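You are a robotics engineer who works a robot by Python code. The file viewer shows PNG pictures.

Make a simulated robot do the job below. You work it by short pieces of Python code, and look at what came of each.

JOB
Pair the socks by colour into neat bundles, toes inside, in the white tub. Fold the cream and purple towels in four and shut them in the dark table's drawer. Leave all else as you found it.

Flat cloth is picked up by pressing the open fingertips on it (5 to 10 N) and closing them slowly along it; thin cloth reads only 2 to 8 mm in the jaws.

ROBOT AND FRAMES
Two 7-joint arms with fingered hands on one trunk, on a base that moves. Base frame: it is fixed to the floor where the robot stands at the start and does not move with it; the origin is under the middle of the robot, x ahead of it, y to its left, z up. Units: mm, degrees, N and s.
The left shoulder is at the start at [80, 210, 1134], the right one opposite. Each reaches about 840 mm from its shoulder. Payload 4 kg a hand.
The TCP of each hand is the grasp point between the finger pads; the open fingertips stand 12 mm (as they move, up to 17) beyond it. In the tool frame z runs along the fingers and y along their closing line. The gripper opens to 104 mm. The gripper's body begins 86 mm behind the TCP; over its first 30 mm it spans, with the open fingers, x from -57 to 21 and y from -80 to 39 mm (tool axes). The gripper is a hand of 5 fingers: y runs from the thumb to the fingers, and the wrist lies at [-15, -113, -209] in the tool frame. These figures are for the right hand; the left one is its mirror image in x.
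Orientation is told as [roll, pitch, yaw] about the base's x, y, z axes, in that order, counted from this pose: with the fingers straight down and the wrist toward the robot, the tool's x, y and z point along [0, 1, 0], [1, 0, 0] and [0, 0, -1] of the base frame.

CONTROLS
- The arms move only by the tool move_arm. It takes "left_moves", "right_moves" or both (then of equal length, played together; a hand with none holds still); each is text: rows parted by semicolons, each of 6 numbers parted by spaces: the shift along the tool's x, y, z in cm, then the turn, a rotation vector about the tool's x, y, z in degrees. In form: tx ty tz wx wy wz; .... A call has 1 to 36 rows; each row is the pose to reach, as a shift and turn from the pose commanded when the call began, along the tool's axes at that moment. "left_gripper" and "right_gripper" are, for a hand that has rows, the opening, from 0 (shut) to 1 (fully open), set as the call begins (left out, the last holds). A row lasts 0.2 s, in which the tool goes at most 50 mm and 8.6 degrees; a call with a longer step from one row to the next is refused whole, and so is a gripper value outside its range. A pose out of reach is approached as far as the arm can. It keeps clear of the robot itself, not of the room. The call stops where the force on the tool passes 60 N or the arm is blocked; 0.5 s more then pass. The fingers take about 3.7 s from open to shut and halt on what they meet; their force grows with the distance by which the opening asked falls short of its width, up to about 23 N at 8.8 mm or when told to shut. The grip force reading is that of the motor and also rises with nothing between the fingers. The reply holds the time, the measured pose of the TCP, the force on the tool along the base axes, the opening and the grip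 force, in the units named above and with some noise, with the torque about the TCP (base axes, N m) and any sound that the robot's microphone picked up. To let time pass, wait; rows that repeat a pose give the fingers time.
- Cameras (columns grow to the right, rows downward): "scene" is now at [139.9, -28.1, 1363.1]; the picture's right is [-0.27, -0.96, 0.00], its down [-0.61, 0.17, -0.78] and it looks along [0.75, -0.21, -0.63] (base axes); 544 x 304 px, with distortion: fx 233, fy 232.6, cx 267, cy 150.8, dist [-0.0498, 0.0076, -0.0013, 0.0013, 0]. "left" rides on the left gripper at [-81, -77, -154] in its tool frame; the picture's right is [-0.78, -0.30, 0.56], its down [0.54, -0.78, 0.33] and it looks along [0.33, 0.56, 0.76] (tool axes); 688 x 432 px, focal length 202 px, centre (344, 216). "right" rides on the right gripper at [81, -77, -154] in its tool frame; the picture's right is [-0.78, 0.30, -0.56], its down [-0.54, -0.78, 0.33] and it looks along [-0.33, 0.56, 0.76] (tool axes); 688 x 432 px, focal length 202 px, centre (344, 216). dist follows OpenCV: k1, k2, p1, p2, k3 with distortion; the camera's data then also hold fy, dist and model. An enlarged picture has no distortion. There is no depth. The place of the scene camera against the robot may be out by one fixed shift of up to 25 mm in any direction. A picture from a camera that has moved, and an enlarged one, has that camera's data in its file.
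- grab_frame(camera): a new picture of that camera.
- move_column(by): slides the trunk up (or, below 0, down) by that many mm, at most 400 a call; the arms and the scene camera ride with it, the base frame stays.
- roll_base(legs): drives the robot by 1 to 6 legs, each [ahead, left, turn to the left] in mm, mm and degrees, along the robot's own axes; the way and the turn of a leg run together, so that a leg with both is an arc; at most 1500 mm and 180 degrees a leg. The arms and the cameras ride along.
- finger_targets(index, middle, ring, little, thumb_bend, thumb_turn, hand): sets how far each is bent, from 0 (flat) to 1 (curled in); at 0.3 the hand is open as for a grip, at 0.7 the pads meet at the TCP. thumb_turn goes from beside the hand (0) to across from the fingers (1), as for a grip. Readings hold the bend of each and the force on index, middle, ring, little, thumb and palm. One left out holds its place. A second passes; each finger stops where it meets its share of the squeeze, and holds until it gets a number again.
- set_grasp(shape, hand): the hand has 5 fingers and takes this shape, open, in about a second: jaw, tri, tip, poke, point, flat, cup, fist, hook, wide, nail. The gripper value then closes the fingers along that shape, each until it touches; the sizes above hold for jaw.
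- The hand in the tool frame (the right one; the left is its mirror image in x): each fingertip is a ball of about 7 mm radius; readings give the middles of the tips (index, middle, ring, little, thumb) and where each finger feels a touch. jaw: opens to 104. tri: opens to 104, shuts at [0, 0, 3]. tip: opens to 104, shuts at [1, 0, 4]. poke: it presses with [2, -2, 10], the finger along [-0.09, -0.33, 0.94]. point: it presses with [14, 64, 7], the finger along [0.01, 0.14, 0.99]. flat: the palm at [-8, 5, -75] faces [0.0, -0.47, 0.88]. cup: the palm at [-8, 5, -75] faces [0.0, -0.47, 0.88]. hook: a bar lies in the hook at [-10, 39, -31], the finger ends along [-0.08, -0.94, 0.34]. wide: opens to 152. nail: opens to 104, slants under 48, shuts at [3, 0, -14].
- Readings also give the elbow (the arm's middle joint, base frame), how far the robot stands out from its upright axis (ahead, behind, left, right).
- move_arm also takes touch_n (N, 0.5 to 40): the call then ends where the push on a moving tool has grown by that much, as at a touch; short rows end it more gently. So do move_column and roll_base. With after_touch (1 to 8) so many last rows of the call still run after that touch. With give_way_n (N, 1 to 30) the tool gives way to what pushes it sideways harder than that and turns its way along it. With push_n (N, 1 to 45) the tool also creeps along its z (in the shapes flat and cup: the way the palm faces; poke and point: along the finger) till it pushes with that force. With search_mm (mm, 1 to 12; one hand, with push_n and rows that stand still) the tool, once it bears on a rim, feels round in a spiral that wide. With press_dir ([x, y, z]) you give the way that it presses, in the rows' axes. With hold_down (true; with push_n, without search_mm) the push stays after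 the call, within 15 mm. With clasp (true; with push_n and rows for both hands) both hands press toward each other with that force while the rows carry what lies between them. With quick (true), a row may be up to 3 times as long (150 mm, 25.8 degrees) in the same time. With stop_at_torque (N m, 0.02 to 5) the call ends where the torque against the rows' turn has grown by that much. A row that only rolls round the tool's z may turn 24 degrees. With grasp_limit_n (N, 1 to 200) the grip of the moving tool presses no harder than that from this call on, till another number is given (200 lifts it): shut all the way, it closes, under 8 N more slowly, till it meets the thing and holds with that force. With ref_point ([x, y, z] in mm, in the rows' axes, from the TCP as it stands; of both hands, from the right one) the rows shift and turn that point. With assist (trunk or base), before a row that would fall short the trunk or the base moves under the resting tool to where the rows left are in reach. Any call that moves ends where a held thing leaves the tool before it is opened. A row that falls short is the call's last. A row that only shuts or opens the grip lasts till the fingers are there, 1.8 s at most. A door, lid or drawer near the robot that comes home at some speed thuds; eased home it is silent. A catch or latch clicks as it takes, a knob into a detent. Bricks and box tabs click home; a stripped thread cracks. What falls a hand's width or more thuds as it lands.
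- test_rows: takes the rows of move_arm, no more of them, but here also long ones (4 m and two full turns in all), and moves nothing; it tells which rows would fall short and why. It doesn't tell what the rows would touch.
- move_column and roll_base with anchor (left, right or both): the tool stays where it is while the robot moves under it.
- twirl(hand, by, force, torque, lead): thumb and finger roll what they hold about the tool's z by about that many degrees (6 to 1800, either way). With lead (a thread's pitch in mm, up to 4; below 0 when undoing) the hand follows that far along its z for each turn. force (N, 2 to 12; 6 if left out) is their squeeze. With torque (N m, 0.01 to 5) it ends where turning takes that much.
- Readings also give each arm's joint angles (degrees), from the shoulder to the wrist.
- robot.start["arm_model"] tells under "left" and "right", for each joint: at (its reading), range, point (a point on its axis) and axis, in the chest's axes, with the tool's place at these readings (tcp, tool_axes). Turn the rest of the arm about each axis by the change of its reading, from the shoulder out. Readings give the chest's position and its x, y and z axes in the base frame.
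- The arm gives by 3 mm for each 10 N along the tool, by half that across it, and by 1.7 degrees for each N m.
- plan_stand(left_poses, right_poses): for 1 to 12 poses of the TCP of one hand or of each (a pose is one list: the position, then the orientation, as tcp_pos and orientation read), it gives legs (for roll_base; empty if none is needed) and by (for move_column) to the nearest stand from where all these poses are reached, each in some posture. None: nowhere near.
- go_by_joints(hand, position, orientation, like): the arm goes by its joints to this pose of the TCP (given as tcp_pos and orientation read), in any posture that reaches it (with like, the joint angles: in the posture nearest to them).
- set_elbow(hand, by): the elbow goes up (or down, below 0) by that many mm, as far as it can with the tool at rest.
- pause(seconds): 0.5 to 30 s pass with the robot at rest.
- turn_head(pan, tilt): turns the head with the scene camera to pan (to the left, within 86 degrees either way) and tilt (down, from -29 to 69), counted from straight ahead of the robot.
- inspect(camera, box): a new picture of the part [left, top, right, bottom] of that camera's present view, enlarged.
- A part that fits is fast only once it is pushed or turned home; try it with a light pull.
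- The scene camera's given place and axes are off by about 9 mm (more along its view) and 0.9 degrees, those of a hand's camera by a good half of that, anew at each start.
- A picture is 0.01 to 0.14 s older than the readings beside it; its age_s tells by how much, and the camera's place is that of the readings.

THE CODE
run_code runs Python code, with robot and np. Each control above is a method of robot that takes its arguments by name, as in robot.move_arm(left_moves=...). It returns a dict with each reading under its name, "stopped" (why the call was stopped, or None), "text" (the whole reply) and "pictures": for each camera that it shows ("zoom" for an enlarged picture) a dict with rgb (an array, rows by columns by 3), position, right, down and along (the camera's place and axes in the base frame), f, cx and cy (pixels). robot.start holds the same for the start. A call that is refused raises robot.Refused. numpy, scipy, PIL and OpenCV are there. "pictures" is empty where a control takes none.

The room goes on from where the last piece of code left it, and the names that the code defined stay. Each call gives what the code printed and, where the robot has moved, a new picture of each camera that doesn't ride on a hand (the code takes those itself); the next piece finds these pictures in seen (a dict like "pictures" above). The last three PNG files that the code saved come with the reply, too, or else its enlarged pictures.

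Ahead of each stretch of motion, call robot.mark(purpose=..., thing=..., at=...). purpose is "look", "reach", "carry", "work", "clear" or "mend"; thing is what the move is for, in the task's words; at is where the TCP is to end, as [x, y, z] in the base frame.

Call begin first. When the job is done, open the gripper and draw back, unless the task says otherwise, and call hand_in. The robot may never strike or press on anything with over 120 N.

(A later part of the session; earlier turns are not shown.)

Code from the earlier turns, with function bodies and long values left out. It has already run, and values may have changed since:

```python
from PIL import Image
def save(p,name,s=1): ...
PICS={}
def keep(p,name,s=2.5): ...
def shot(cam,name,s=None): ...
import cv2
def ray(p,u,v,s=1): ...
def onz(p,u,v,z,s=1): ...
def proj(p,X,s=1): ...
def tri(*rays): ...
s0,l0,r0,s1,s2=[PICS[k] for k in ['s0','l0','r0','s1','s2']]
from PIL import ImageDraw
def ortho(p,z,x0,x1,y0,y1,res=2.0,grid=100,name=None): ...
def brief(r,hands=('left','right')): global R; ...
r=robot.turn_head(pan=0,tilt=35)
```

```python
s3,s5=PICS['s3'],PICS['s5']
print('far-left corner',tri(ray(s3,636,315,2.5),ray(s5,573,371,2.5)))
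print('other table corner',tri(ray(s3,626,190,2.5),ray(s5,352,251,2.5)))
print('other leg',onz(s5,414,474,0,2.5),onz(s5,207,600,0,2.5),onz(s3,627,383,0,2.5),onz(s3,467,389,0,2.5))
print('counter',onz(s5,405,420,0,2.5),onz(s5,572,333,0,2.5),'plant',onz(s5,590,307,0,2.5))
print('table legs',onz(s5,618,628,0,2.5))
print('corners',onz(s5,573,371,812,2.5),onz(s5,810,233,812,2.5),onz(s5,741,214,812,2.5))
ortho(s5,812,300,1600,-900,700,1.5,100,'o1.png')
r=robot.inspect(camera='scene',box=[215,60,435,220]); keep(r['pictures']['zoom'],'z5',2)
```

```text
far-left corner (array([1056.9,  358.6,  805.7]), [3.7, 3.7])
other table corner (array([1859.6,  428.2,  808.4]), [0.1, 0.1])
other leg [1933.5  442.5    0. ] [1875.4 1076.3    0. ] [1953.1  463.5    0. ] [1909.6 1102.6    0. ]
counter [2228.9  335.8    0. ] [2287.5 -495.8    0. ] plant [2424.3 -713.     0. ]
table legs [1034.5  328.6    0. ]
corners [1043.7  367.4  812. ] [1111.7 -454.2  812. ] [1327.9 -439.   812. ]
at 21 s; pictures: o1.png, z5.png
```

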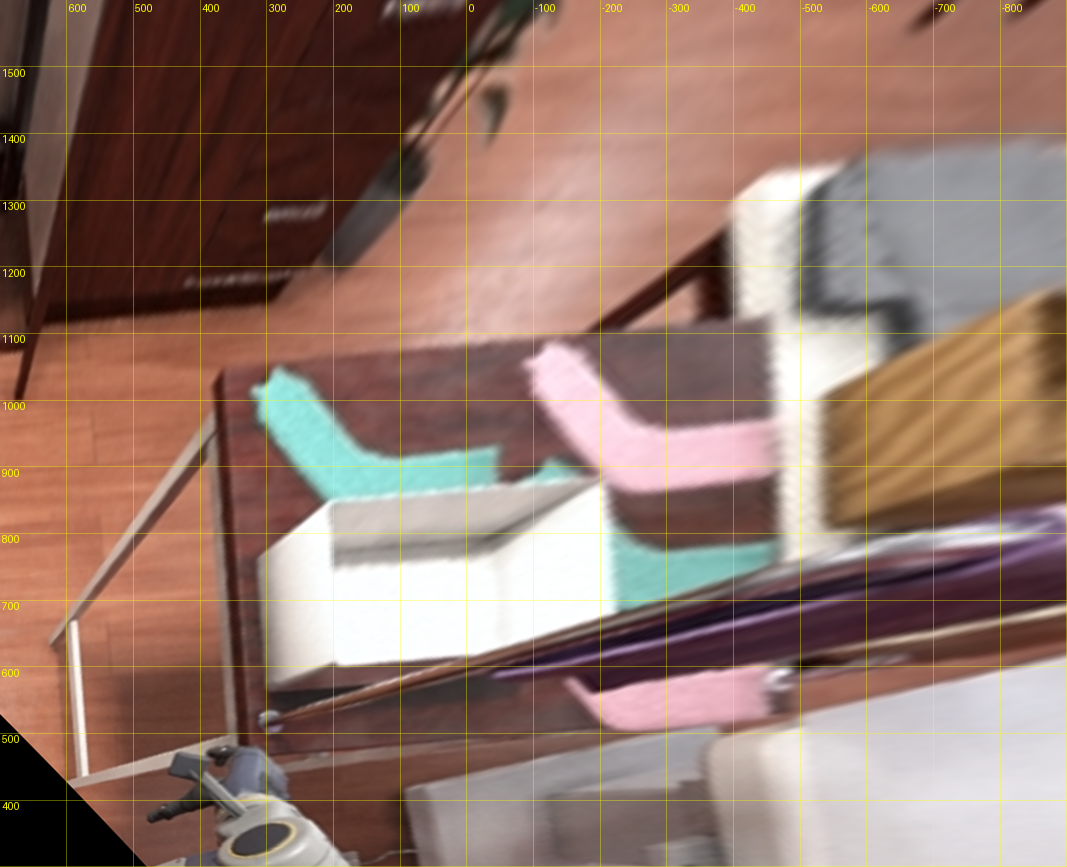

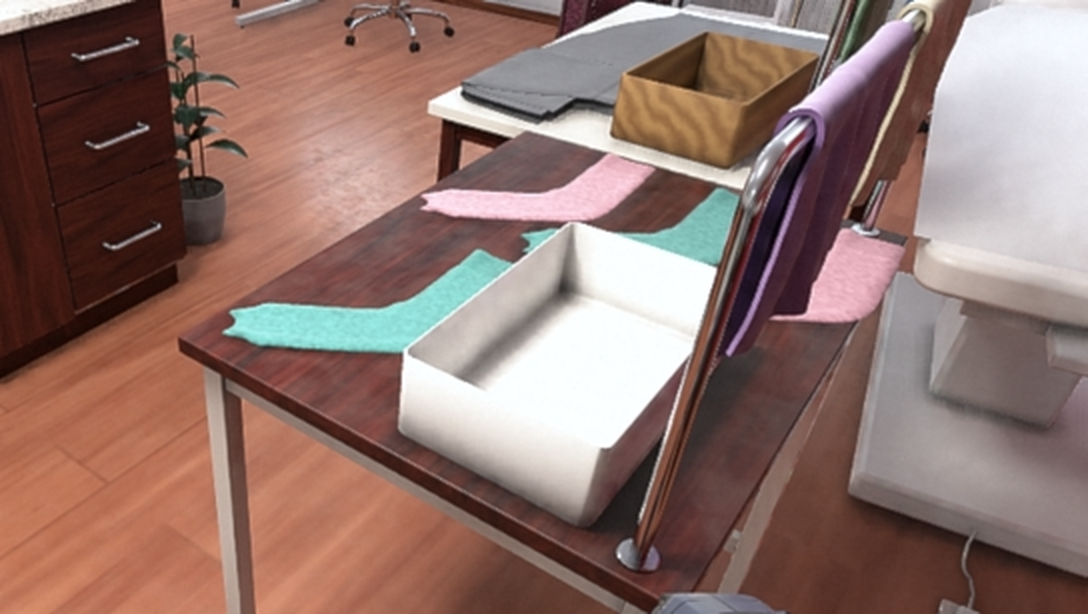

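```python
def legs_to(poses,start=None):
    x,y,h=start or R['robot x, y, heading']; out=[]
    for X,Y,H in poses:
        dth=np.radians((H-h+180)%360-180); c,s=np.cos(np.radians(h)),np.sin(np.radians(h))
        d=np.array([c*(X-x)+s*(Y-y),-s*(X-x)+c*(Y-y)])
        V=np.eye(2) if abs(dth)<1e-4 else np.array([[np.sin(dth),-(1-np.cos(dth))],[1-np.cos(dth),np.sin(dth)]])/dth
        a=np.linalg.solve(V,d); out.append([round(float(a[0]),1),round(float(a[1]),1),round(float(np.degrees(dth)),2)]); x,y,h=X,Y,H
    return out
L=legs_to([(1350,830,-130),(1460,350,-175.5),(1600,0,-175.5)]); print(L)
robot.mark(purpose='reach',thing="the dark table's working side",at=[1230,-210,907])
r=robot.roll_base(legs=L); brief(r)
r=robot.turn_head(pan=0,tilt=42)
shot('left','l6'); shot('right','r6'); shot('scene','s6')
```

```text
[[171.3, 1197.4, -84.7], [125.3, 489.9, -45.5], [-112.1, 359.9, 0.0]]
t 32.6 stopped: None base [1604.9, 22.8, -175.6] chest z 1133.5
  left [1233.1, -192.1, 906.7] [-0.1, 0.1, -175.7] F [-0.8, -1.1, -1.1] w 103.7 gf 0.2 ff [0.1, 0.0, 0.1, 0.1, 0.0, 0.0]
  right [1144.9, 201.9, 868.2] [0.0, -0.1, -175.6] F [-0.6, 0.7, 0.6] w 103.7 gf 0.0 ff [0.0, 0.0, 0.0, 0.0, 0.0, 0.0]
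  >> stops so far: 1 | cut short: leg 1
at 34 s; pictures: scene, l6.png, r6.png, s6.png
```

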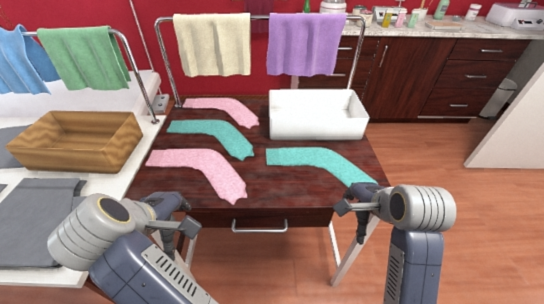

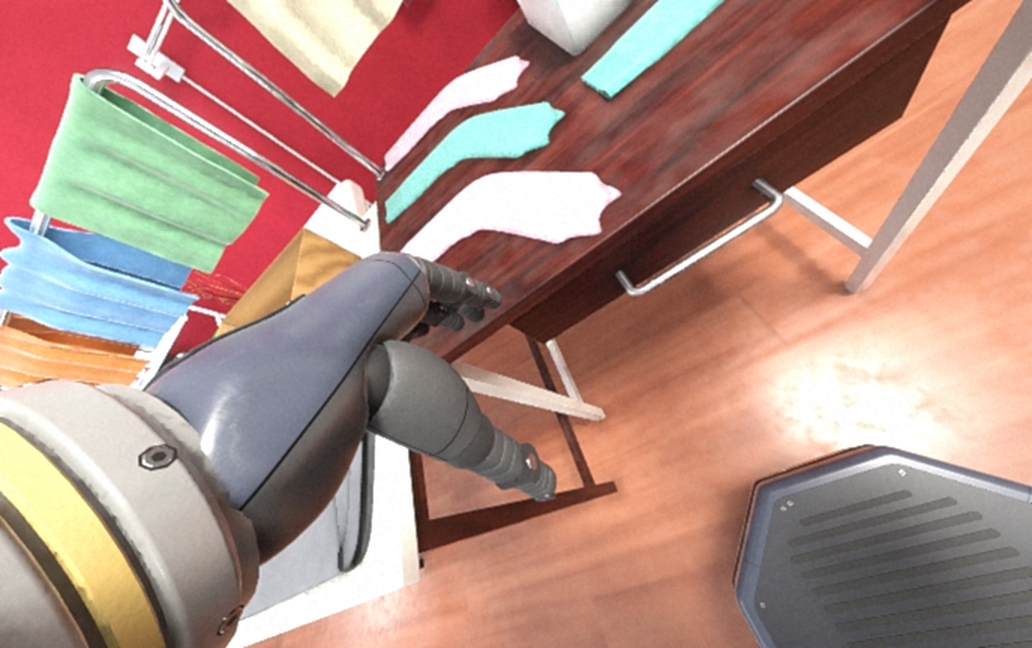

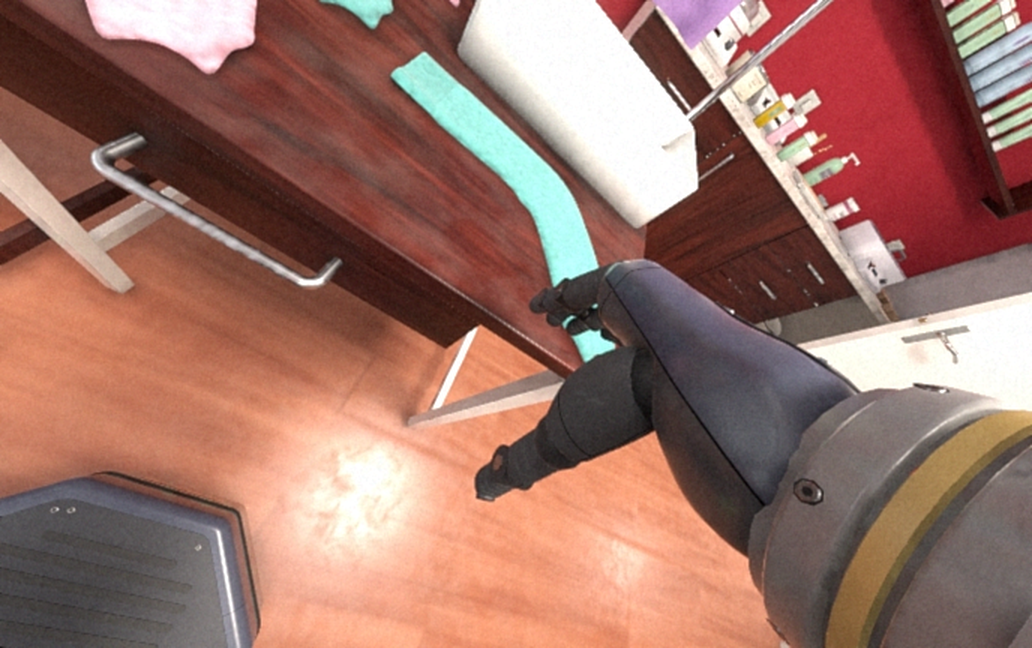

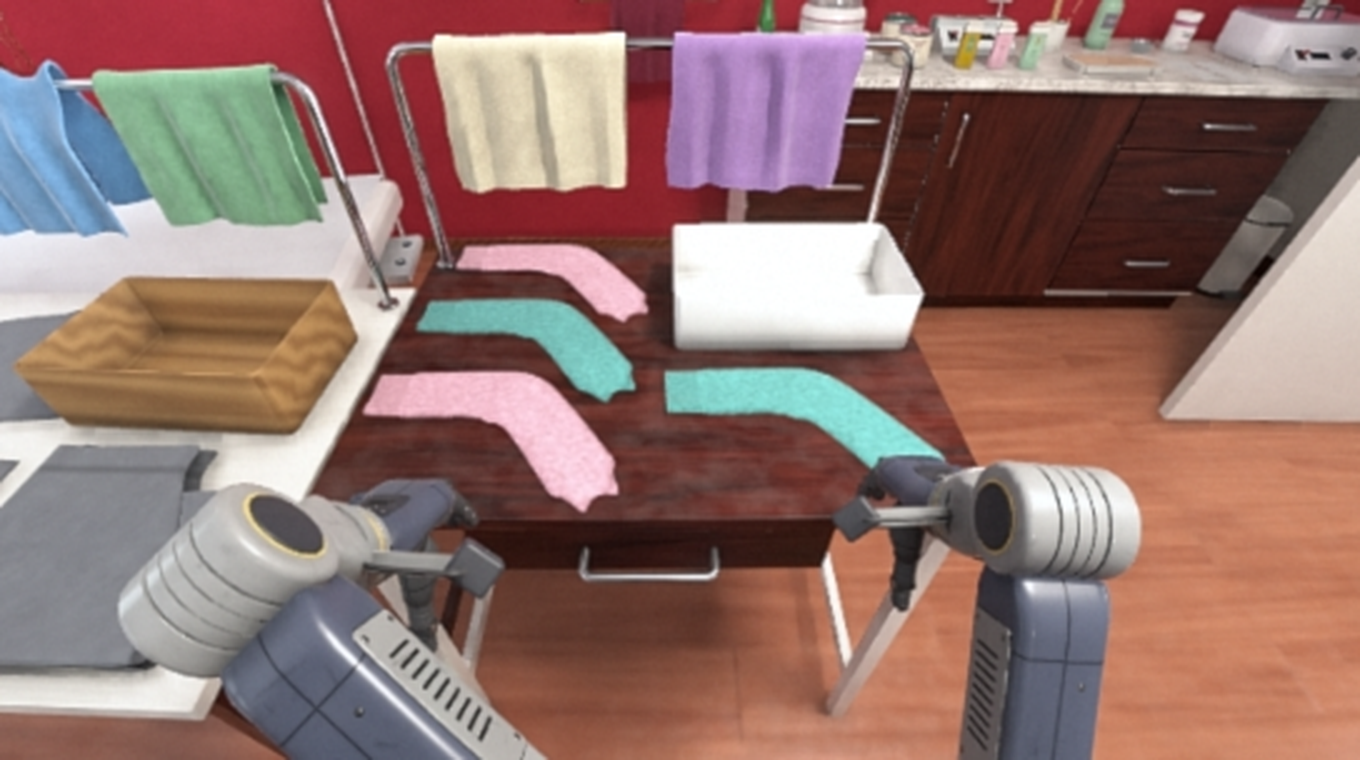

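```python
r=robot.inspect(camera='scene',box=[135,90,275,210]); keep(r['pictures']['zoom'],'z6a',2)
r=robot.inspect(camera='scene',box=[255,80,395,200]); keep(r['pictures']['zoom'],'z6b',2)
r=robot.inspect(camera='scene',box=[150,5,375,110]); keep(r['pictures']['zoom'],'z6c',2)
for k in ['z6a','z6b','z6c']: print(PICS[k]['rgb'].shape,PICS[k]['f'])
```

```text
(307, 544, 3) 583.1
(307, 544, 3) 585.6
(307, 544, 3) 547.5
at 34 s; pictures: z6a.png, z6b.png, z6c.png
```

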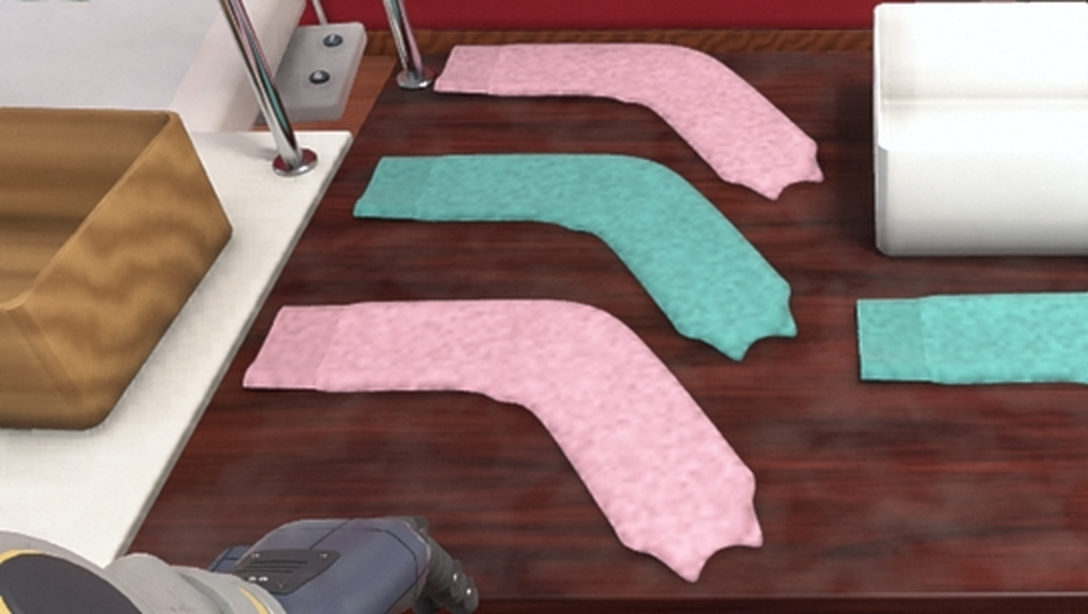

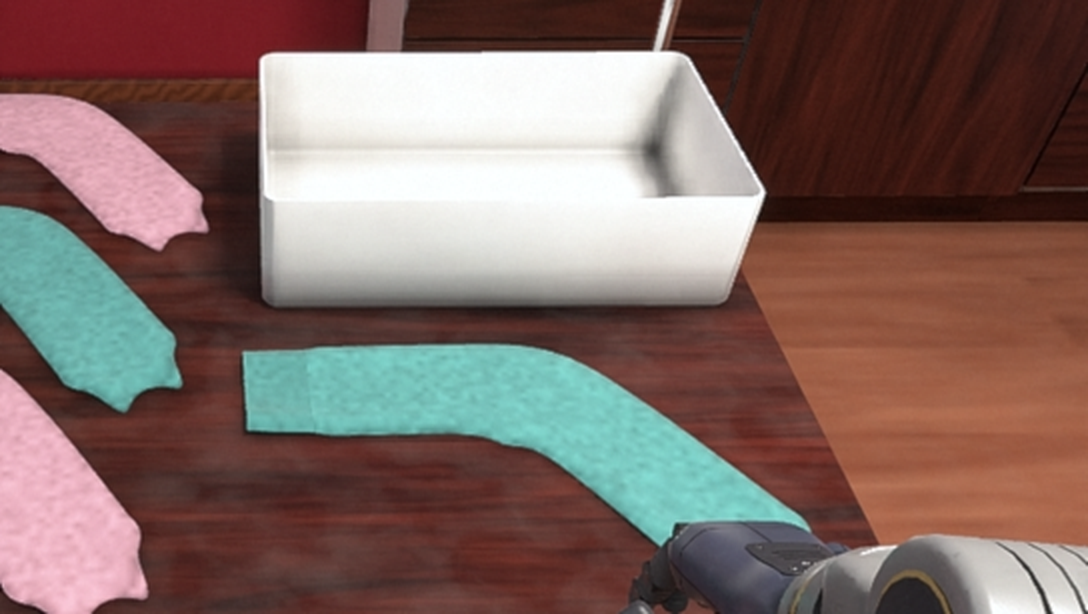

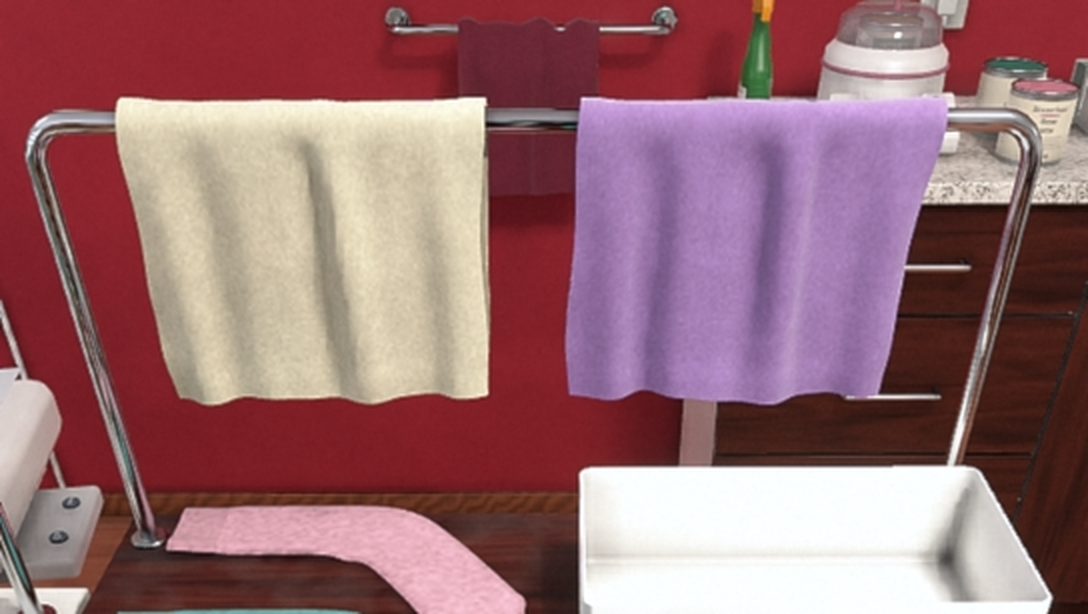

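```python
s6,l6,r6,za,zb,zc=[PICS[k] for k in ['s6','l6','r6','z6a','z6b','z6c']]
print('pink toe1',tri(ray(za,694,582,2),ray(l6,601,234,1.5),ray(r6,211,73,1.5)))
print('pink toe2',tri(ray(za,762,545,2),ray(l6,621,194,1.5),ray(r6,254,41,1.5)))
print('teal cuff',tri(ray(zb,246,431,2),ray(l6,608,98,1.5),ray(r6,391,74,1.5)))
print('teal cuff2',tri(ray(zb,243,352,2),ray(l6,582,78,1.5),ray(r6,424,52,1.5)))
print('handle L',tri(ray(s6,584,577,2.5),ray(l6,634,293,1.5),ray(r6,97,160,1.5)))
print('handle R',tri(ray(s6,715,576,2.5),ray(l6,779,201,1.5),ray(r6,316,284,1.5)))
print('handle Lb',tri(ray(s6,586,549,2.5),ray(l6,619,273,1.5),ray(r6,138,139,1.5)))
print('handle Rb',tri(ray(s6,714,549,2.5),ray(l6,758,183,1.5),ray(r6,336,262,1.5)))
print('drawer BR',tri(ray(s6,822,567,2.5),ray(l6,901,117,1.5),ray(r6,446,347,1.5)))
print('drawer BL',tri(ray(s6,478,568,2.5),ray(l6,545,343,1.5)))
for z in (800,805,810):
  print(z,'front',onz(s6,480,518,z,2.5),onz(s6,830,518,z,2.5),'left',onz(za,120,555,z,2),onz(za,398,66,z,2),'right',onz(zb,875,543,z,2),onz(zb,742,268,z,2),'back',onz(za,700,50,z,2))
```

```text
pink toe1 (array([1032.8, -115.5,  752. ]), [16.6, 7.0, 16.6])
pink toe2 (array([1041.1,  -72.5,  808.2]), [15.7, 9.6, 24.5])
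teal cuff (array([919.1, -26.6, 810.3]), [5.9, 4.3, 3.6])
teal cuff2 (array([845.4, -33.7, 811. ]), [5.6, 4.2, 3.6])
handle L (array([1116.6, -113.2,  719.4]), [3.2, 2.8, 1.4])
handle R (array([1105.5,   45.8,  724.1]), [6.9, 3.4, 3.9])
handle Lb (array([1083.2, -116.3,  722.3]), [3.4, 2.7, 3.4])
handle Rb (array([1076.1,   43.8,  729.1]), [7.1, 3.0, 4.5])
drawer BR (array([1067.5,  180.7,  691. ]), [5.8, 1.6, 5.0])
drawer BL (array([1381.5,  -48.3, 1208.1]), [1.6, 1.6])
800 front [1098.7 -230.9  800. ] [1068.8  164.1  800. ] left [1087.4 -447.8  800. ] [ 539.9 -490.   800. ] right [980.7 354.8 800. ] [708.7 339.3 800. ] back [ 490.3 -215.9  800. ]
805 front [1101.9 -228.7  805. ] [1072.4  162.7  805. ] left [1090.7 -443.7  805. ] [ 548.1 -485.5  805. ] right [985.  351.7 805. ] [715.4 336.4 805. ] back [ 499.  -213.9  805. ]
810 front [1105.2 -226.6  810. ] [1075.9  161.3  810. ] left [1094.1 -439.6  810. ] [ 556.4 -481.   810. ] right [989.3 348.6 810. ] [722.2 333.4 810. ] back [ 507.7 -211.8  810. ]
at 34 s; pictures: none, as the robot has not moved
```

```python
from scipy.spatial.transform import Rotation as Rot, Slerp
TH=-175.7; TO=np.array([1090.5,-44,808.]); RT=Rot.from_euler('z',TH,degrees=True).as_matrix()
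def W(p): return TO+np.array(p,float)@RT.T      # table -> base
def T(p): return (np.array(p,float)-TO)@RT      # base -> table
def ont(p,u,v,z=0,s=1): return T(onz(p,u,v,TO[2]+z,s))
def trit(*rays):
    X,e=tri(*rays); return T(X),e
def ortT(p,z,x0,x1,y0,y1,res=1.0,grid=50,name=None,pts=None):
    xs=np.arange(x1,x0,-res); ys=np.arange(y1,y0,-res)
    X,Y=np.meshgrid(xs,ys,indexing='ij')
    P=W(np.stack([X.ravel(),Y.ravel(),np.full(X.size,z)],-1))
    uv=proj(p,P).reshape(*X.shape,2).astype(np.float32)
    D=P-np.array(p['position']); zz=D@np.array(p['along']); 
    bad=(zz<0.3*np.linalg.norm(D,axis=1)).reshape(X.shape)
    im=cv2.remap(p['rgb'],uv[...,0],uv[...,1],cv2.INTER_CUBIC); im[bad]=0
    im=Image.fromarray(im); d=ImageDraw.Draw(im,'RGBA')
    if grid:
        for x in np.arange(np.ceil(x0/grid)*grid,x1,grid):
            r=(x1-x)/res; d.line([(0,r),(im.width,r)],fill=(255,255,0,70)); d.text((2,r),str(int(x)),fill=(255,255,0))
        for y in np.arange(np.ceil(y0/grid)*grid,y1,grid):
            c=(y1-y)/res; d.line([(c,0),(c,im.height)],fill=(255,255,0,70)); d.text((c+2,2),str(int(y)),fill=(255,255,0))
    for q in (pts or []):
        r=(x1-q[0])/res;c=(y1-q[1])/res; d.ellipse([c-3,r-3,c+3,r+3],fill=(0,0,255,255))
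    if name: im.save(name)
    return im
ortT(s6,3,-80,660,-450,500,0.8,50,'o1.png')
a=ortT(l6,3,-80,660,-450,500,1.6,50); b=ortT(r6,3,-80,660,-450,500,1.6,50)
im=Image.new('RGB',(a.width*2,a.height)); im.paste(a,(0,0)); im.paste(b,(a.width,0)); im.save('o2.png')
def onX(p,u,v,X,s=1):
    o,d=ray(p,u,v,s); o=T(o); d=d@RT; return o+d*(X-o[0])/d[0]
print('feet',ont(zc,148,541,3,2))
for X in (545,555):
  for n,(u,v) in dict(railL=(85,121),railM=(533,118),railR=(985,120),cTL=(117,100),cTR=(486,99),pTL=(581,99),pTR=(947,99)).items(): print(X,n,onX(zc,u,v,X,2))
for n,(u,v) in dict(cBL=(177,398),cBR=(488,396),pBL=(570,394),pBR=(879,396)).items(): print(n,onX(zc,u,v,535,2))
print('purple top tri',trit(ray(zc,947,99,2),ray(s3,756,248,2.5),ray(s0,152,313,2.5)))
print('tub',ont(zb,265,303,0,2),ont(zb,725,302,0,2),ont(zb,264,198,105,2),ont(zb,764,193,105,2),ont(zb,262,54,105,2),ont(zb,684,53,105,2))
print('robot',T([1604.9,22.8,0]),'handle',T([1116.6,-113.2,719.4]),T([1105.5,45.8,724.1]),T([1067.5,180.7,691.]))
```

```text
feet [537.7 372.4   3. ]
545 railL [545.  330.6 354.3]
545 railM [545.   -1.1 356. ]
545 railR [ 545.  -335.7  354.5]
545 cTL [545.  303.2 367.9]
545 cTR [545.   33.  368.3]
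545 pTL [545.  -36.5 368.3]
545 pTR [ 545.  -304.4  368.1]
555 railL [555.  334.5 352.2]
555 railM [555.   -0.8 353.9]
555 railR [ 555.  -339.1  352.3]
555 cTL [555.  306.8 365.9]
555 cTR [555.   33.7 366.4]
555 pTL [555.  -36.6 366.3]
555 pTR [ 555.  -307.5  366.1]
cBL [535.  310.  145.5]
cBR [535.  42. 147.]
pBL [535.  -28.6 148.7]
pBR [ 535.  -294.6  146.7]
purple top tri (array([ 543.6, -300.5,  363.7]), [5.8, 0.7, 5.7])
tub [299.8 -39.3   0. ] [ 300.4 -379.8    0. ] [281.9 -37.5 105. ] [ 287.3 -373.4  105. ] [484.5 -38.1 105. ] [ 485.5 -374.6  105. ]
robot [-518.  -28. -808.] handle [-20.8  71.  -88.6] [-21.7 -88.4 -83.9] [   6.1 -225.8 -117. ]
at 34 s; pictures: o1.png, o2.png
```

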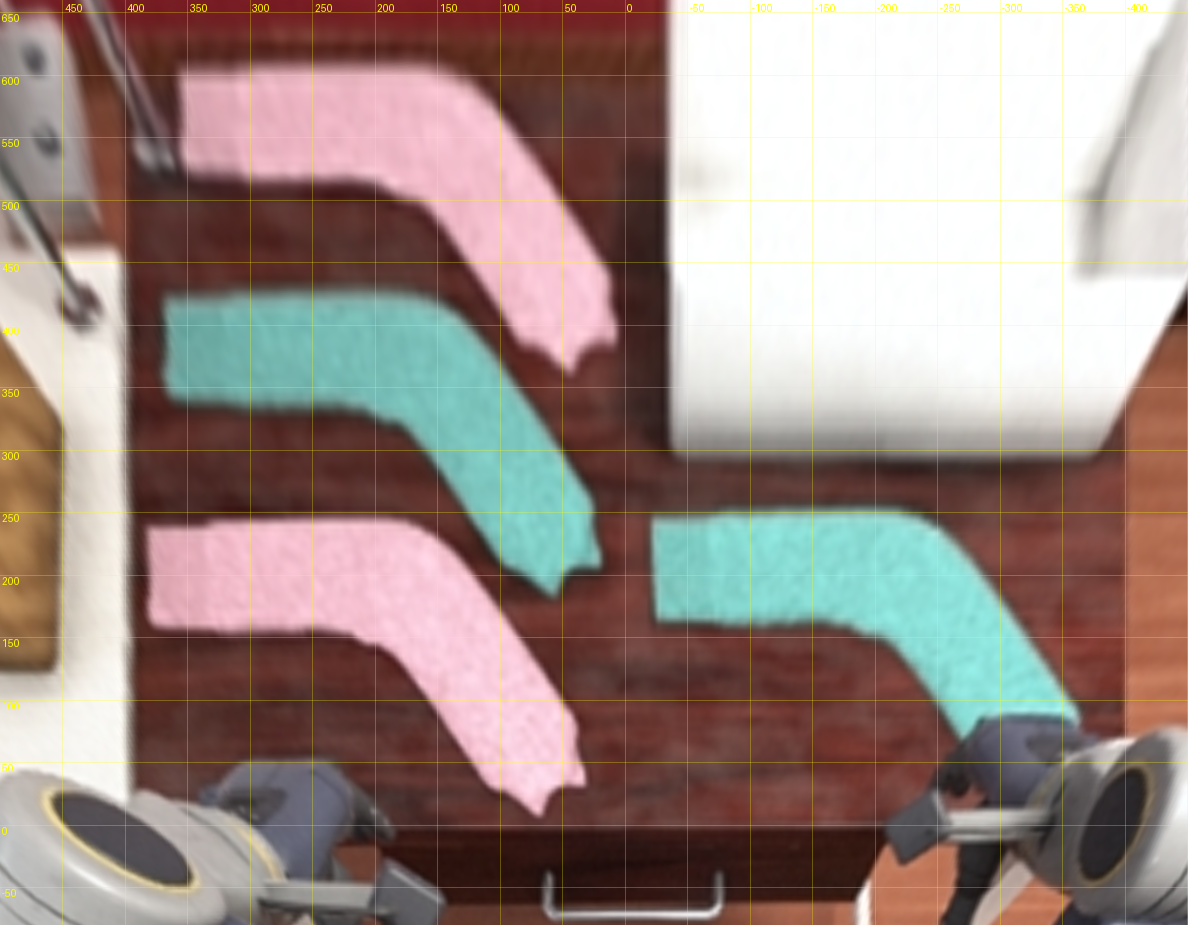

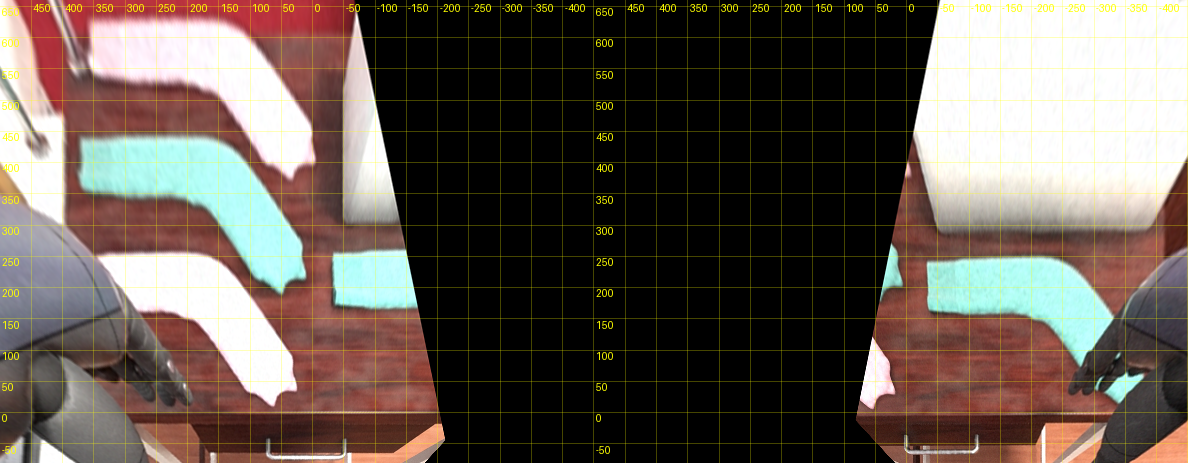

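```python
from scipy.optimize import least_squares
R0=np.array([[0,1,0],[1,0,0],[0,0,-1.]]).T
def o2R(o): return Rot.from_euler('xyz',o,degrees=True).as_matrix()@R0
def R2o(M): return Rot.from_matrix(M@R0.T).as_euler('xyz',degrees=True)
def ori(yaw=0,pitch=0,roll=0):
    # table-frame tool rotation; pitch>0: fingers lean along tool +y (forward); roll>0: fingers lean along tool +x (left)
    return Rot.from_euler('ZYX',[yaw,-pitch,roll],degrees=True).as_matrix()@R0
def ypr(M):
    e=Rot.from_matrix(M@R0.T).as_euler('ZYX',degrees=True); return np.array([e[0],-e[1],e[2]])
AM=robot.start['arm_model']
def fk(h,q):
    m=AM[h]; Rm=np.eye(3); t=np.zeros(3); pts=[]
    for i in range(7):
        p=np.array(m['point'][i]); pts.append(Rm@p+t)
        a=np.array(m['axis'][i]); Q=Rot.from_rotvec(a/np.linalg.norm(a)*np.radians(q[i]-m['at'][i])).as_matrix()
        t=t+Rm@(p-Q@p); Rm=Rm@Q
    return Rm@np.array(m['tcp'])+t, Rm@np.array(m['tool_axes']).T, np.array(pts)
def ik(h,p,M,stand,q0=None,w=0.02):
    # p,M table frame; stand=(X,Y,Zchest,heading) table frame
    C=Rot.from_euler('z',stand[3] if len(stand)>3 else 0,degrees=True).as_matrix()
    pc=C.T@(np.array(p,float)-np.array(stand[:3])); Mc=C.T@M
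    rg=np.array(AM[h]['range']); q0=np.array(q0 if q0 is not None else [0,25,0,90,0,-70,0],float)
    def f(q):
        a,B,_=fk(h,q); return np.r_[a-pc,200*Rot.from_matrix(B@Mc.T).as_rotvec(),w*(q-q0)]
    s=least_squares(f,np.clip(q0,rg[:,0]+4,rg[:,1]-4),bounds=(rg[:,0]+3,rg[:,1]-3))
    a,B,pts=fk(h,s.x); pts=pts@C.T+np.array(stand[:3])
    return s.x,float(np.linalg.norm(s.fun[:6])),pts
def cur(h,r=None):
    r=r or R; return T(r[h+'_tcp_pos']), RT.T@o2R(r[h+'_orientation'])
def stand_now():
    c=T(R['chest position']); return (c[0],c[1],c[2],(R['robot x, y, heading'][2]-TH+180)%360-180)
print(stand_now())
print('white post',trit(ray(s6,389,302,2.5),ray(s3,1192,426,2.5),ray(s2,404,437,2.5)))
for st in [(-330,40,430),(-270,40,450),(-230,40,400)]:
    print(st)
    for h,p,y in [('left',(381,340,10),0),('right',(235,70,10),38),('left',(207,-50,10),0),('right',(60,-320,10),38),('left',(530,320,10),0),('right',(410,55,10),38),('left',(200,350,10),0),('right',(60,85,10),38),('left',(60,-320,10),-52),('left',(207,-50,10),-90)]:
        q,e,pts=ik(h,p,ori(y),st); print('  ',h,p,y,'err %.1f'%e,q.round(0),'elbow',pts[3].round(0))
```

```text
(np.float64(-514.6893887790071), np.float64(-25.88209957271594), np.float64(325.5), 0.09999999999999432)
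white post (array([418.7, 441.2,   4.2]), [4.8, 6.9, 9.9])
(-330, 40, 430)
   left (381, 340, 10) 0 err 0.0 [ 11.  53.   3.  31.   8. -48. -17.] elbow [-26. 290. 234.]
   right (235, 70, 10) 38 err 0.0 [-16.  32.  -9.  66.  14. -61. -15.] elbow [-113. -136.  163.]
   left (207, -50, 10) 0 err 0.0 [-33.  34. -11.  63. -20. -69.  47.] elbow [-121.  169.  170.]
   right (60, -320, 10) 38 err 0.0 [ 30.  11.  18.  92.  34. -98. -79.] elbow [-211. -187.  131.]
   left (530, 320, 10) 0 err 86.5 [  7.  67.   5.   5.   1. -23. -10.] elbow [ 17. 277. 293.]
   right (410, 55, 10) 38 err 27.0 [-15.  67.  10.   5.  13. -35. -38.] elbow [  9. -99. 294.]
   left (200, 350, 10) 0 err 0.0 [ 13.  17.   7.  85.  11. -67. -22.] elbow [-183.  261.  137.]
   right (60, 85, 10) 38 err 0.0 [-20.   4. -19. 100.   1. -67.   1.] elbow [-244. -177.  129.]
   left (60, -320, 10) -52 err 0.0 [-59.  55. -10.  28.  -2. -46.  17.] elbow [-127.   50.  240.]
   left (207, -50, 10) -90 err 0.0 [-21.  47.  -1.  41.  36. -75. -74.] elbow [-57. 175. 211.]
(-270, 40, 450)
   left (381, 340, 10) 0 err 0.0 [ 12.  38.   3.  52.   9. -54. -18.] elbow [-23. 281. 202.]
   right (235, 70, 10) 38 err 0.0 [-16.  21. -13.  77.  11. -61. -11.] elbow [-105. -152.  161.]
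   left (207, -50, 10) 0 err 0.0 [-35.  25. -15.  72. -22. -72.  53.] elbow [-98. 191. 169.]
   right (60, -320, 10) 38 err 0.0 [ 29.   3.  26.  97.  36. -99. -86.] elbow [-188. -162.  149.]
   left (530, 320, 10) 0 err 45.7 [  7.  65.   5.   5.   3. -26. -13.] elbow [ 72. 280. 304.]
   right (410, 55, 10) 38 err 0.0 [-16.  58.   4.  18.  17. -43. -34.] elbow [  44. -103.  272.]
   left (200, 350, 10) 0 err 0.0 [ 13.   5.  11.  94.  15. -66. -26.] elbow [-181.  246.  150.]
   right (60, 85, 10) 38 err 0.0 [-21.  -6. -23. 105.  -6. -62.   6.] elbow [-234. -197.  153.]
   left (60, -320, 10) -52 err 0.0 [-63.  48. -14.  37.  -5. -49.  26.] elbow [-90.  65. 233.]
   left (207, -50, 10) -90 err 0.0 [-20.  34.  -9.  58.  39. -76. -67.] elbow [-44. 200. 191.]
(-230, 40, 400)
   left (381, 340, 10) 0 err 0.0 [ 12.  32.   4.  71.   8. -67. -17.] elbow [-10. 276. 135.]
   right (235, 70, 10) 38 err 0.0 [-16.  17. -14.  92.   8. -71.  -7.] elbow [ -83. -157.  106.]
   left (207, -50, 10) 0 err 0.0 [-36.  22. -18.  85. -23. -84.  52.] elbow [-68. 196. 115.]
   right (60, -320, 10) 38 err 0.0 [  32.    2.   29.  108.   39. -111.  -85.] elbow [-151. -159.   99.]
   left (530, 320, 10) 0 err 2.0 [  9.  70.   4.   5.   5. -38. -14.] elbow [123. 287. 278.]
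   right (410, 55, 10) 38 err 0.0 [-15.  46.  -4.  48.  17. -60. -23.] elbow [  47. -121.  177.]
   left (200, 350, 10) 0 err 0.0 [ 14.   1.  13. 108.  16. -76. -26.] elbow [-160.  241.  100.]
   right (60, 85, 10) 38 err 0.0 [-24.  -9. -26. 116. -11. -72.  11.] elbow [-204. -206.  105.]
   left (60, -320, 10) -52 err 0.0 [-64.  45. -18.  51.  -5. -62.  30.] elbow [-56.  70. 176.]
   left (207, -50, 10) -90 err 0.0 [-18.  30. -13.  75.  38. -83. -57.] elbow [-23. 213. 129.]
at 34 s; pictures: none, as the robot has not moved
```

```python
from scipy.interpolate import PchipInterpolator
def plan(wp,step=40,astep=7.5,ease=True,start=None):
    # wp: {hand:[(pos,M),...]} table frame, same count per hand. returns {hand:[(pos,M) per row]}
    hs=list(wp); n=len(wp[hs[0]]); P={};Q={}
    for h in hs:
        p0,M0=(start or {}).get(h) or cur(h)
        ps=[p0];Ms=[M0]
        for p,M in wp[h]:
            ps.append(np.array(p,float)); Ms.append(Ms[-1] if M is None else M)
        P[h]=np.array(ps); E=np.array([ypr(M) for M in Ms]); Q[h]=Ms
    seg=[max(max(np.linalg.norm(P[h][i+1]-P[h][i])/step,np.degrees(Rot.from_matrix(Q[h][i+1]@Q[h][i].T).magnitude())/astep) for h in hs) for i in range(n)]
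    t=np.r_[0,np.cumsum(np.maximum(seg,1e-3))]; tt=np.linspace(0,t[-1],600); D={}
    cost=np.zeros(599)
    for h in hs:
        pp=PchipInterpolator(t,P[h])(tt) if n>1 else P[h][0]+np.outer(tt/t[-1],P[h][1]-P[h][0])
        rr=Slerp(t,Rot.from_matrix(np.array(Q[h])))(np.clip(tt,0,t[-1])); D[h]=(pp,rr)
        cost=np.maximum(cost,np.maximum(np.linalg.norm(np.diff(pp,axis=0),axis=1)/step,np.degrees((rr[1:]*rr[:-1].inv()).magnitude())/astep))
    c=np.r_[0,np.cumsum(cost+1e-9)]; N=max(1,int(np.ceil(c[-1])))
    w=np.ones(N)
    if ease and N>=3: w=np.r_[0.5,np.ones(N-1),0.65,0.3]
    u=np.cumsum(w)/w.sum()*c[-1]; idx=np.interp(u,c,np.arange(600))
    out={}
    for h in hs:
        pp,rr=D[h]; sl=Slerp(np.arange(600),rr)
        out[h]=[(np.array([np.interp(i,np.arange(600),pp[:,k]) for k in range(3)]),sl(min(i,599)).as_matrix()) for i in idx]
    return out
def rows(h,poses,base=None):
    p0,M0=base or cur(h); L=[]
    for p,M in poses:
        L.append(' '.join('%.3f'%x for x in np.r_[M0.T@(p-p0)/10,Rot.from_matrix(M0.T@M).as_rotvec(degrees=True)]))
    return '; '.join(L)
def rep(r,hands=('left','right')):
    global R; R=r
    st=stand_now()
    print('t',r['time'],'stopped:',r['stopped'],'stand',np.round(st,1))
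    for h in hands:
        p,M=cur(h); print(' ',h,p.round(1),'ypr',ypr(M).round(1),'F',(np.array(r[h+'_force'])@RT).round(1),'w',r[h+'_gripper_width'],'gf',r[h+'_finger_force'],'ff',r[h+'_finger forces'],'\n      q',r[h+'_joint angles'],'elb',T(r[h+'_elbow']).round(0))
    ex=[l for l in r['text'].split('\n') if not (l.startswith('left_') or l.startswith('right_') or l.split(':')[0] in ('time','stops so far','trunk travel left (down, up)','robot x, y, heading','stands out','chest position','chest axes','head pan, tilt'))]
    if ex: print('  >>',' | '.join(ex))
def go(left=None,right=None,lg=None,rg=None,step=40,astep=7.5,hold=0,test=False,ease=True,quiet=False,**kw):
    wp={h:w for h,w in (('left',left),('right',right)) if w}
    pl=plan(wp,step,astep,ease)
    for h in pl: pl[h]+= [pl[h][-1]]*hold
    a={h+'_moves':rows(h,pl[h]) for h in pl}; n=len(next(iter(pl.values())))
    if test:
        print(n,'rows:',robot.test_rows(**a)['text'][:900]); return pl
    assert n<=36,n
    if lg is not None: a['left_gripper']=lg
    if rg is not None: a['right_gripper']=rg
    r=robot.move_arm(**a,**kw); rep(r,() if quiet else list(wp)); return r
def still(hands,n=1,lg=None,rg=None,**kw):
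    a={h+'_moves':'; '.join(['0 0 0 0 0 0']*n) for h in hands}
    if lg is not None: a['left_gripper']=lg
    if rg is not None: a['right_gripper']=rg
    r=robot.move_arm(**a,**kw); rep(r,hands); return r
def mark(purpose,thing,p): robot.mark(purpose=purpose,thing=thing,at=[round(float(x),1) for x in W(p)])
def drive(X,Y,dh=0,**kw):
    b=W([X,Y,0]); r=robot.roll_base(legs=legs_to([(b[0],b[1],TH+dh)]),**kw); rep(r); return r
rep(robot.grab_frame(camera='scene') if False else R)
mark('reach','teal socks',(172,-195,165))
rep(robot.move_column(by=105))
drive(-273,20)
robot.turn_head(pan=0,tilt=55)
shot('scene','s7')
q,e,pts=ik('left',(230,290,170),ori(0),stand_now()); print(q)
q0=np.array(R['left_joint angles'])
for a in np.linspace(0,1,8):
    p,M,pts=fk('left',q0+(q-q0)*a); print((p+stand_now()[:3]).round(0),ypr(M).round(0),(pts[3]+stand_now()[:3]).round(0))
```

```text
t 32.6 stopped: None stand [-514.7  -25.9  325.5    0.1]
  left [-131.1  158.4   98.7] ypr [ 0.  -0.1 -0.1] F [ 0.9  1.  -1.1] w 103.7 gf 0.2 ff [0.1, 0.0, 0.1, 0.1, 0.0, 0.0] 
      q [-69.4, 55.4, 80.4, 135.2, -38.9, -96.8, -47.2] elb [-368.  -53.  153.]
  right [ -72.7 -241.1   60.2] ypr [0.1 0.1 0. ] F [ 0.5 -0.7  0.6] w 103.7 gf 0.0 ff [0.0, 0.0, 0.0, 0.0, 0.0, 0.0] 
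      q [0.4, 16.3, 4.8, 122.2, 2.0, -101.4, -4.5] elb [-371. -235.   32.]
  >> cut short: leg 1
t 35.5 stopped: None stand [-514.3  -26.3  430.8    0. ]
  left [-130.4  157.9  203.2] ypr [-0.  -0.1 -0. ] F [-0.5  2.7  0.2] w 103.7 gf 0.1 ff [0.0, 0.0, 0.0, 0.0, 0.0, 0.0] 
      q [-69.5, 55.2, 80.5, 135.1, -38.7, -96.7, -47.0] elb [-369.  -51.  257.]
  right [ -72.6 -241.4  164.7] ypr [0.1 0.1 0. ] F [ 0.5 -0.5 -0.1] w 103.7 gf 0.1 ff [0.1, 0.0, 0.1, 0.1, 0.1, 0.1] 
      q [0.4, 16.2, 4.8, 122.2, 2.0, -101.3, -4.5] elb [-372. -235.  137.]
t 38.0 stopped: None stand [-275.5   21.3  430.8    0.1]
  left [107.1 207.  203.8] ypr [ 0.2 -0.1 -0. ] F [-1.8  1.7  2. ] w 103.7 gf 0.0 ff [0.0, 0.0, 0.0, 0.0, 0.0, 0.0] 
      q [-69.5, 55.3, 80.4, 135.3, -38.8, -96.8, -47.1] elb [-130.   -3.  257.]
  right [ 166.7 -192.3  165.4] ypr [0.3 0.1 0. ] F [-0.3 -0.9  0. ] w 103.7 gf 0.1 ff [0.0, 0.0, 0.0, 0.0, 0.0, 0.0] 
      q [0.4, 16.3, 4.8, 122.3, 2.0, -101.4, -4.5] elb [-132. -187.  137.]
[  9.8  27.4   4.6 107.    6.8 -98.2 -11.5]
[109. 204. 204.] [-0.  0.  0.] [-127.   -7.  257.]
[158. 223. 237.] [2. 8. 1.] [-89.  24. 237.]
[195. 241. 262.] [ 2. 13.  2.] [-61.  62. 220.]
[221. 255. 275.] [ 1. 16.  4.] [-44. 103. 203.]
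[237. 266. 271.] [-0. 15.  5.] [-37. 146. 189.]
[245. 276. 250.] [-1. 12.  5.] [-42. 186. 176.]
[244. 284. 215.] [-1.  7.  3.] [-55. 221. 165.]
[230. 289. 170.] [-0.  0.  0.] [-76. 249. 155.]
at 39 s; pictures: scene, s7.png
```

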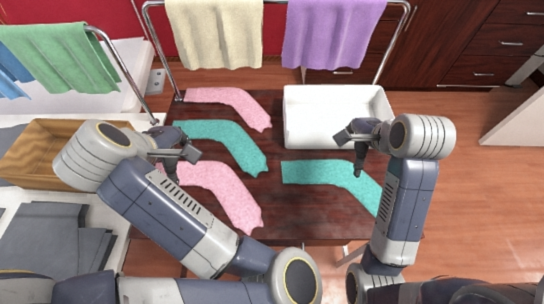

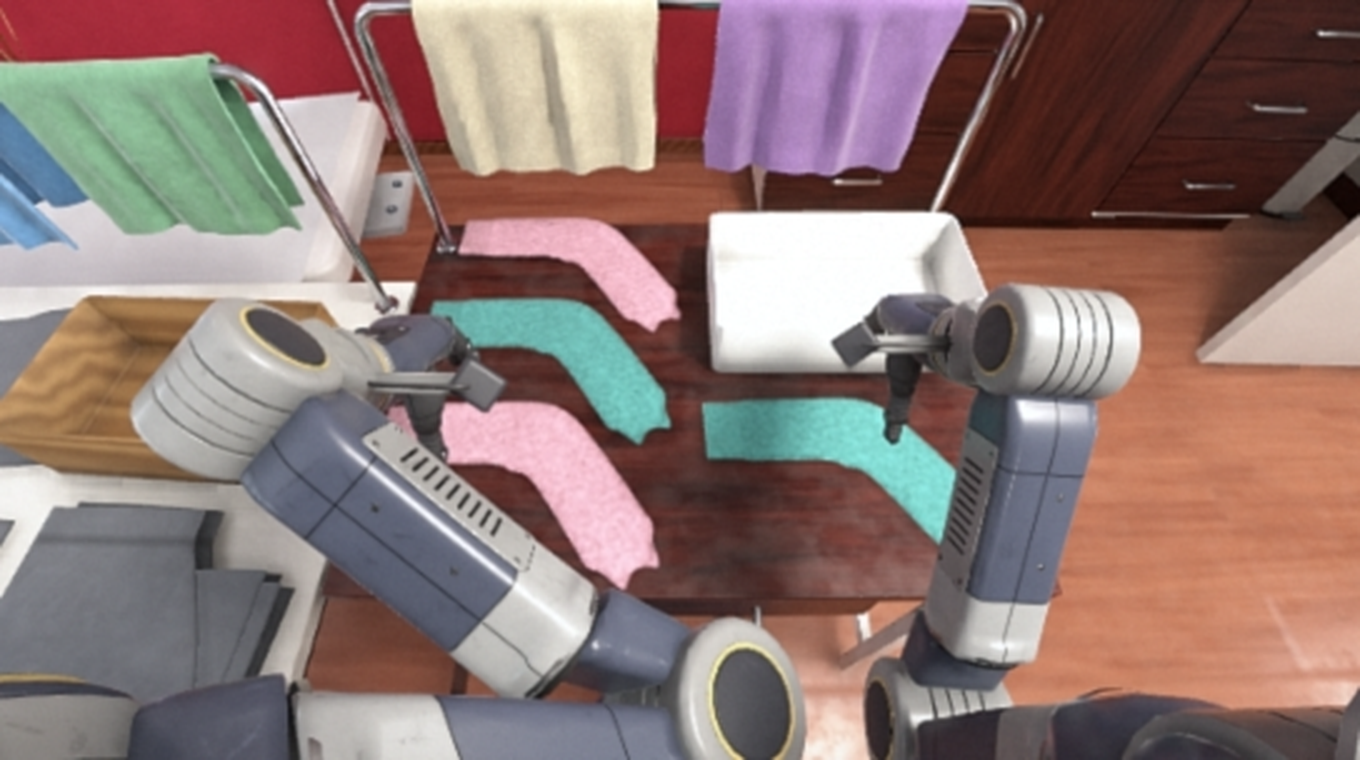

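```python
def gbj(h,p,M,like=None):
    q,e,pts=ik(h,p,M,stand_now(),like)
    r=robot.go_by_joints(hand=h,position=[float(x) for x in W(p)],orientation=[float(x) for x in R2o(RT@M)],like=[float(x) for x in q]); rep(r,[h]); return r
def tips(h,r=None):
    r=r or R; p,M=cur(h,r); return p+np.array(r[h+'_fingertips'])@M.T
print('thumb pred',proj(PICS['s7'],W(tips('right')[4]),2.5), proj(PICS['s7'],W(tips('left')[4]),2.5))
shot('right','r7')
mark('reach','teal sock',(370,340,70))
gbj('left',(350,335,90),ori(0))
mark('reach','teal sock',(228,62,70))
go(right=[((215,50,80),ori(38))],rg=0.6)
def pair(a,b,name):
    im=Image.new('RGB',(a.width+b.width,max(a.height,b.height))); im.paste(a,(0,0)); im.paste(b,(a.width,0)); im.save(name)
def hands(tag):
    pl=robot.grab_frame(camera='left')['pictures']['left']; pr=robot.grab_frame(camera='right')['pictures']['right']
    PICS['l'+tag]=pl; PICS['r'+tag]=pr; pair(Image.fromarray(pl['rgb']),Image.fromarray(pr['rgb']),'h'+tag+'.png'); return pl,pr
pl,pr=hands('8')
pair(ortT(pl,3,100,650,-100,450,0.8),ortT(pr,3,100,650,-100,450,0.8),'o1.png')
p=shot('scene','s8')
ortT(p,3,-50,650,-450,450,0.8,50,'s8.png');
```

```text
thumb pred [[902.6 437.6]] [[440.3 477.8]]
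t 42.9 stopped: None stand [-274.7   22.2  430.6    0.1]
  left [350.3 334.7  89.6] ypr [-0.1 -0.1  0.1] F [-0.9  0.8  0.6] w 103.7 gf 0.2 ff [0.1, 0.0, 0.0, 0.0, 0.0, 0.1] 
      q [12.4, 38.7, 4.1, 70.4, 7.7, -73.4, -16.7] elb [-30. 268. 184.]
t 45.2 stopped: None stand [-274.5   22.7  430.6    0.1]
  right [214.3  50.7  79.9] ypr [38.   0.1  0.1] F [ 0.8 -1.3 -0.1] w 63.2 gf 0.1 ff [0.0, 0.0, 0.1, 0.0, 0.0, 0.1] 
      q [-17.4, 23.3, -10.0, 91.7, 10.1, -77.7, -8.7] elb [-100. -161.  147.]
  >> right joints allow a turn about the tool's z of: [170.0, -140.0]
at 45 s; pictures: scene, h8.png, o1.png, s8.png
```

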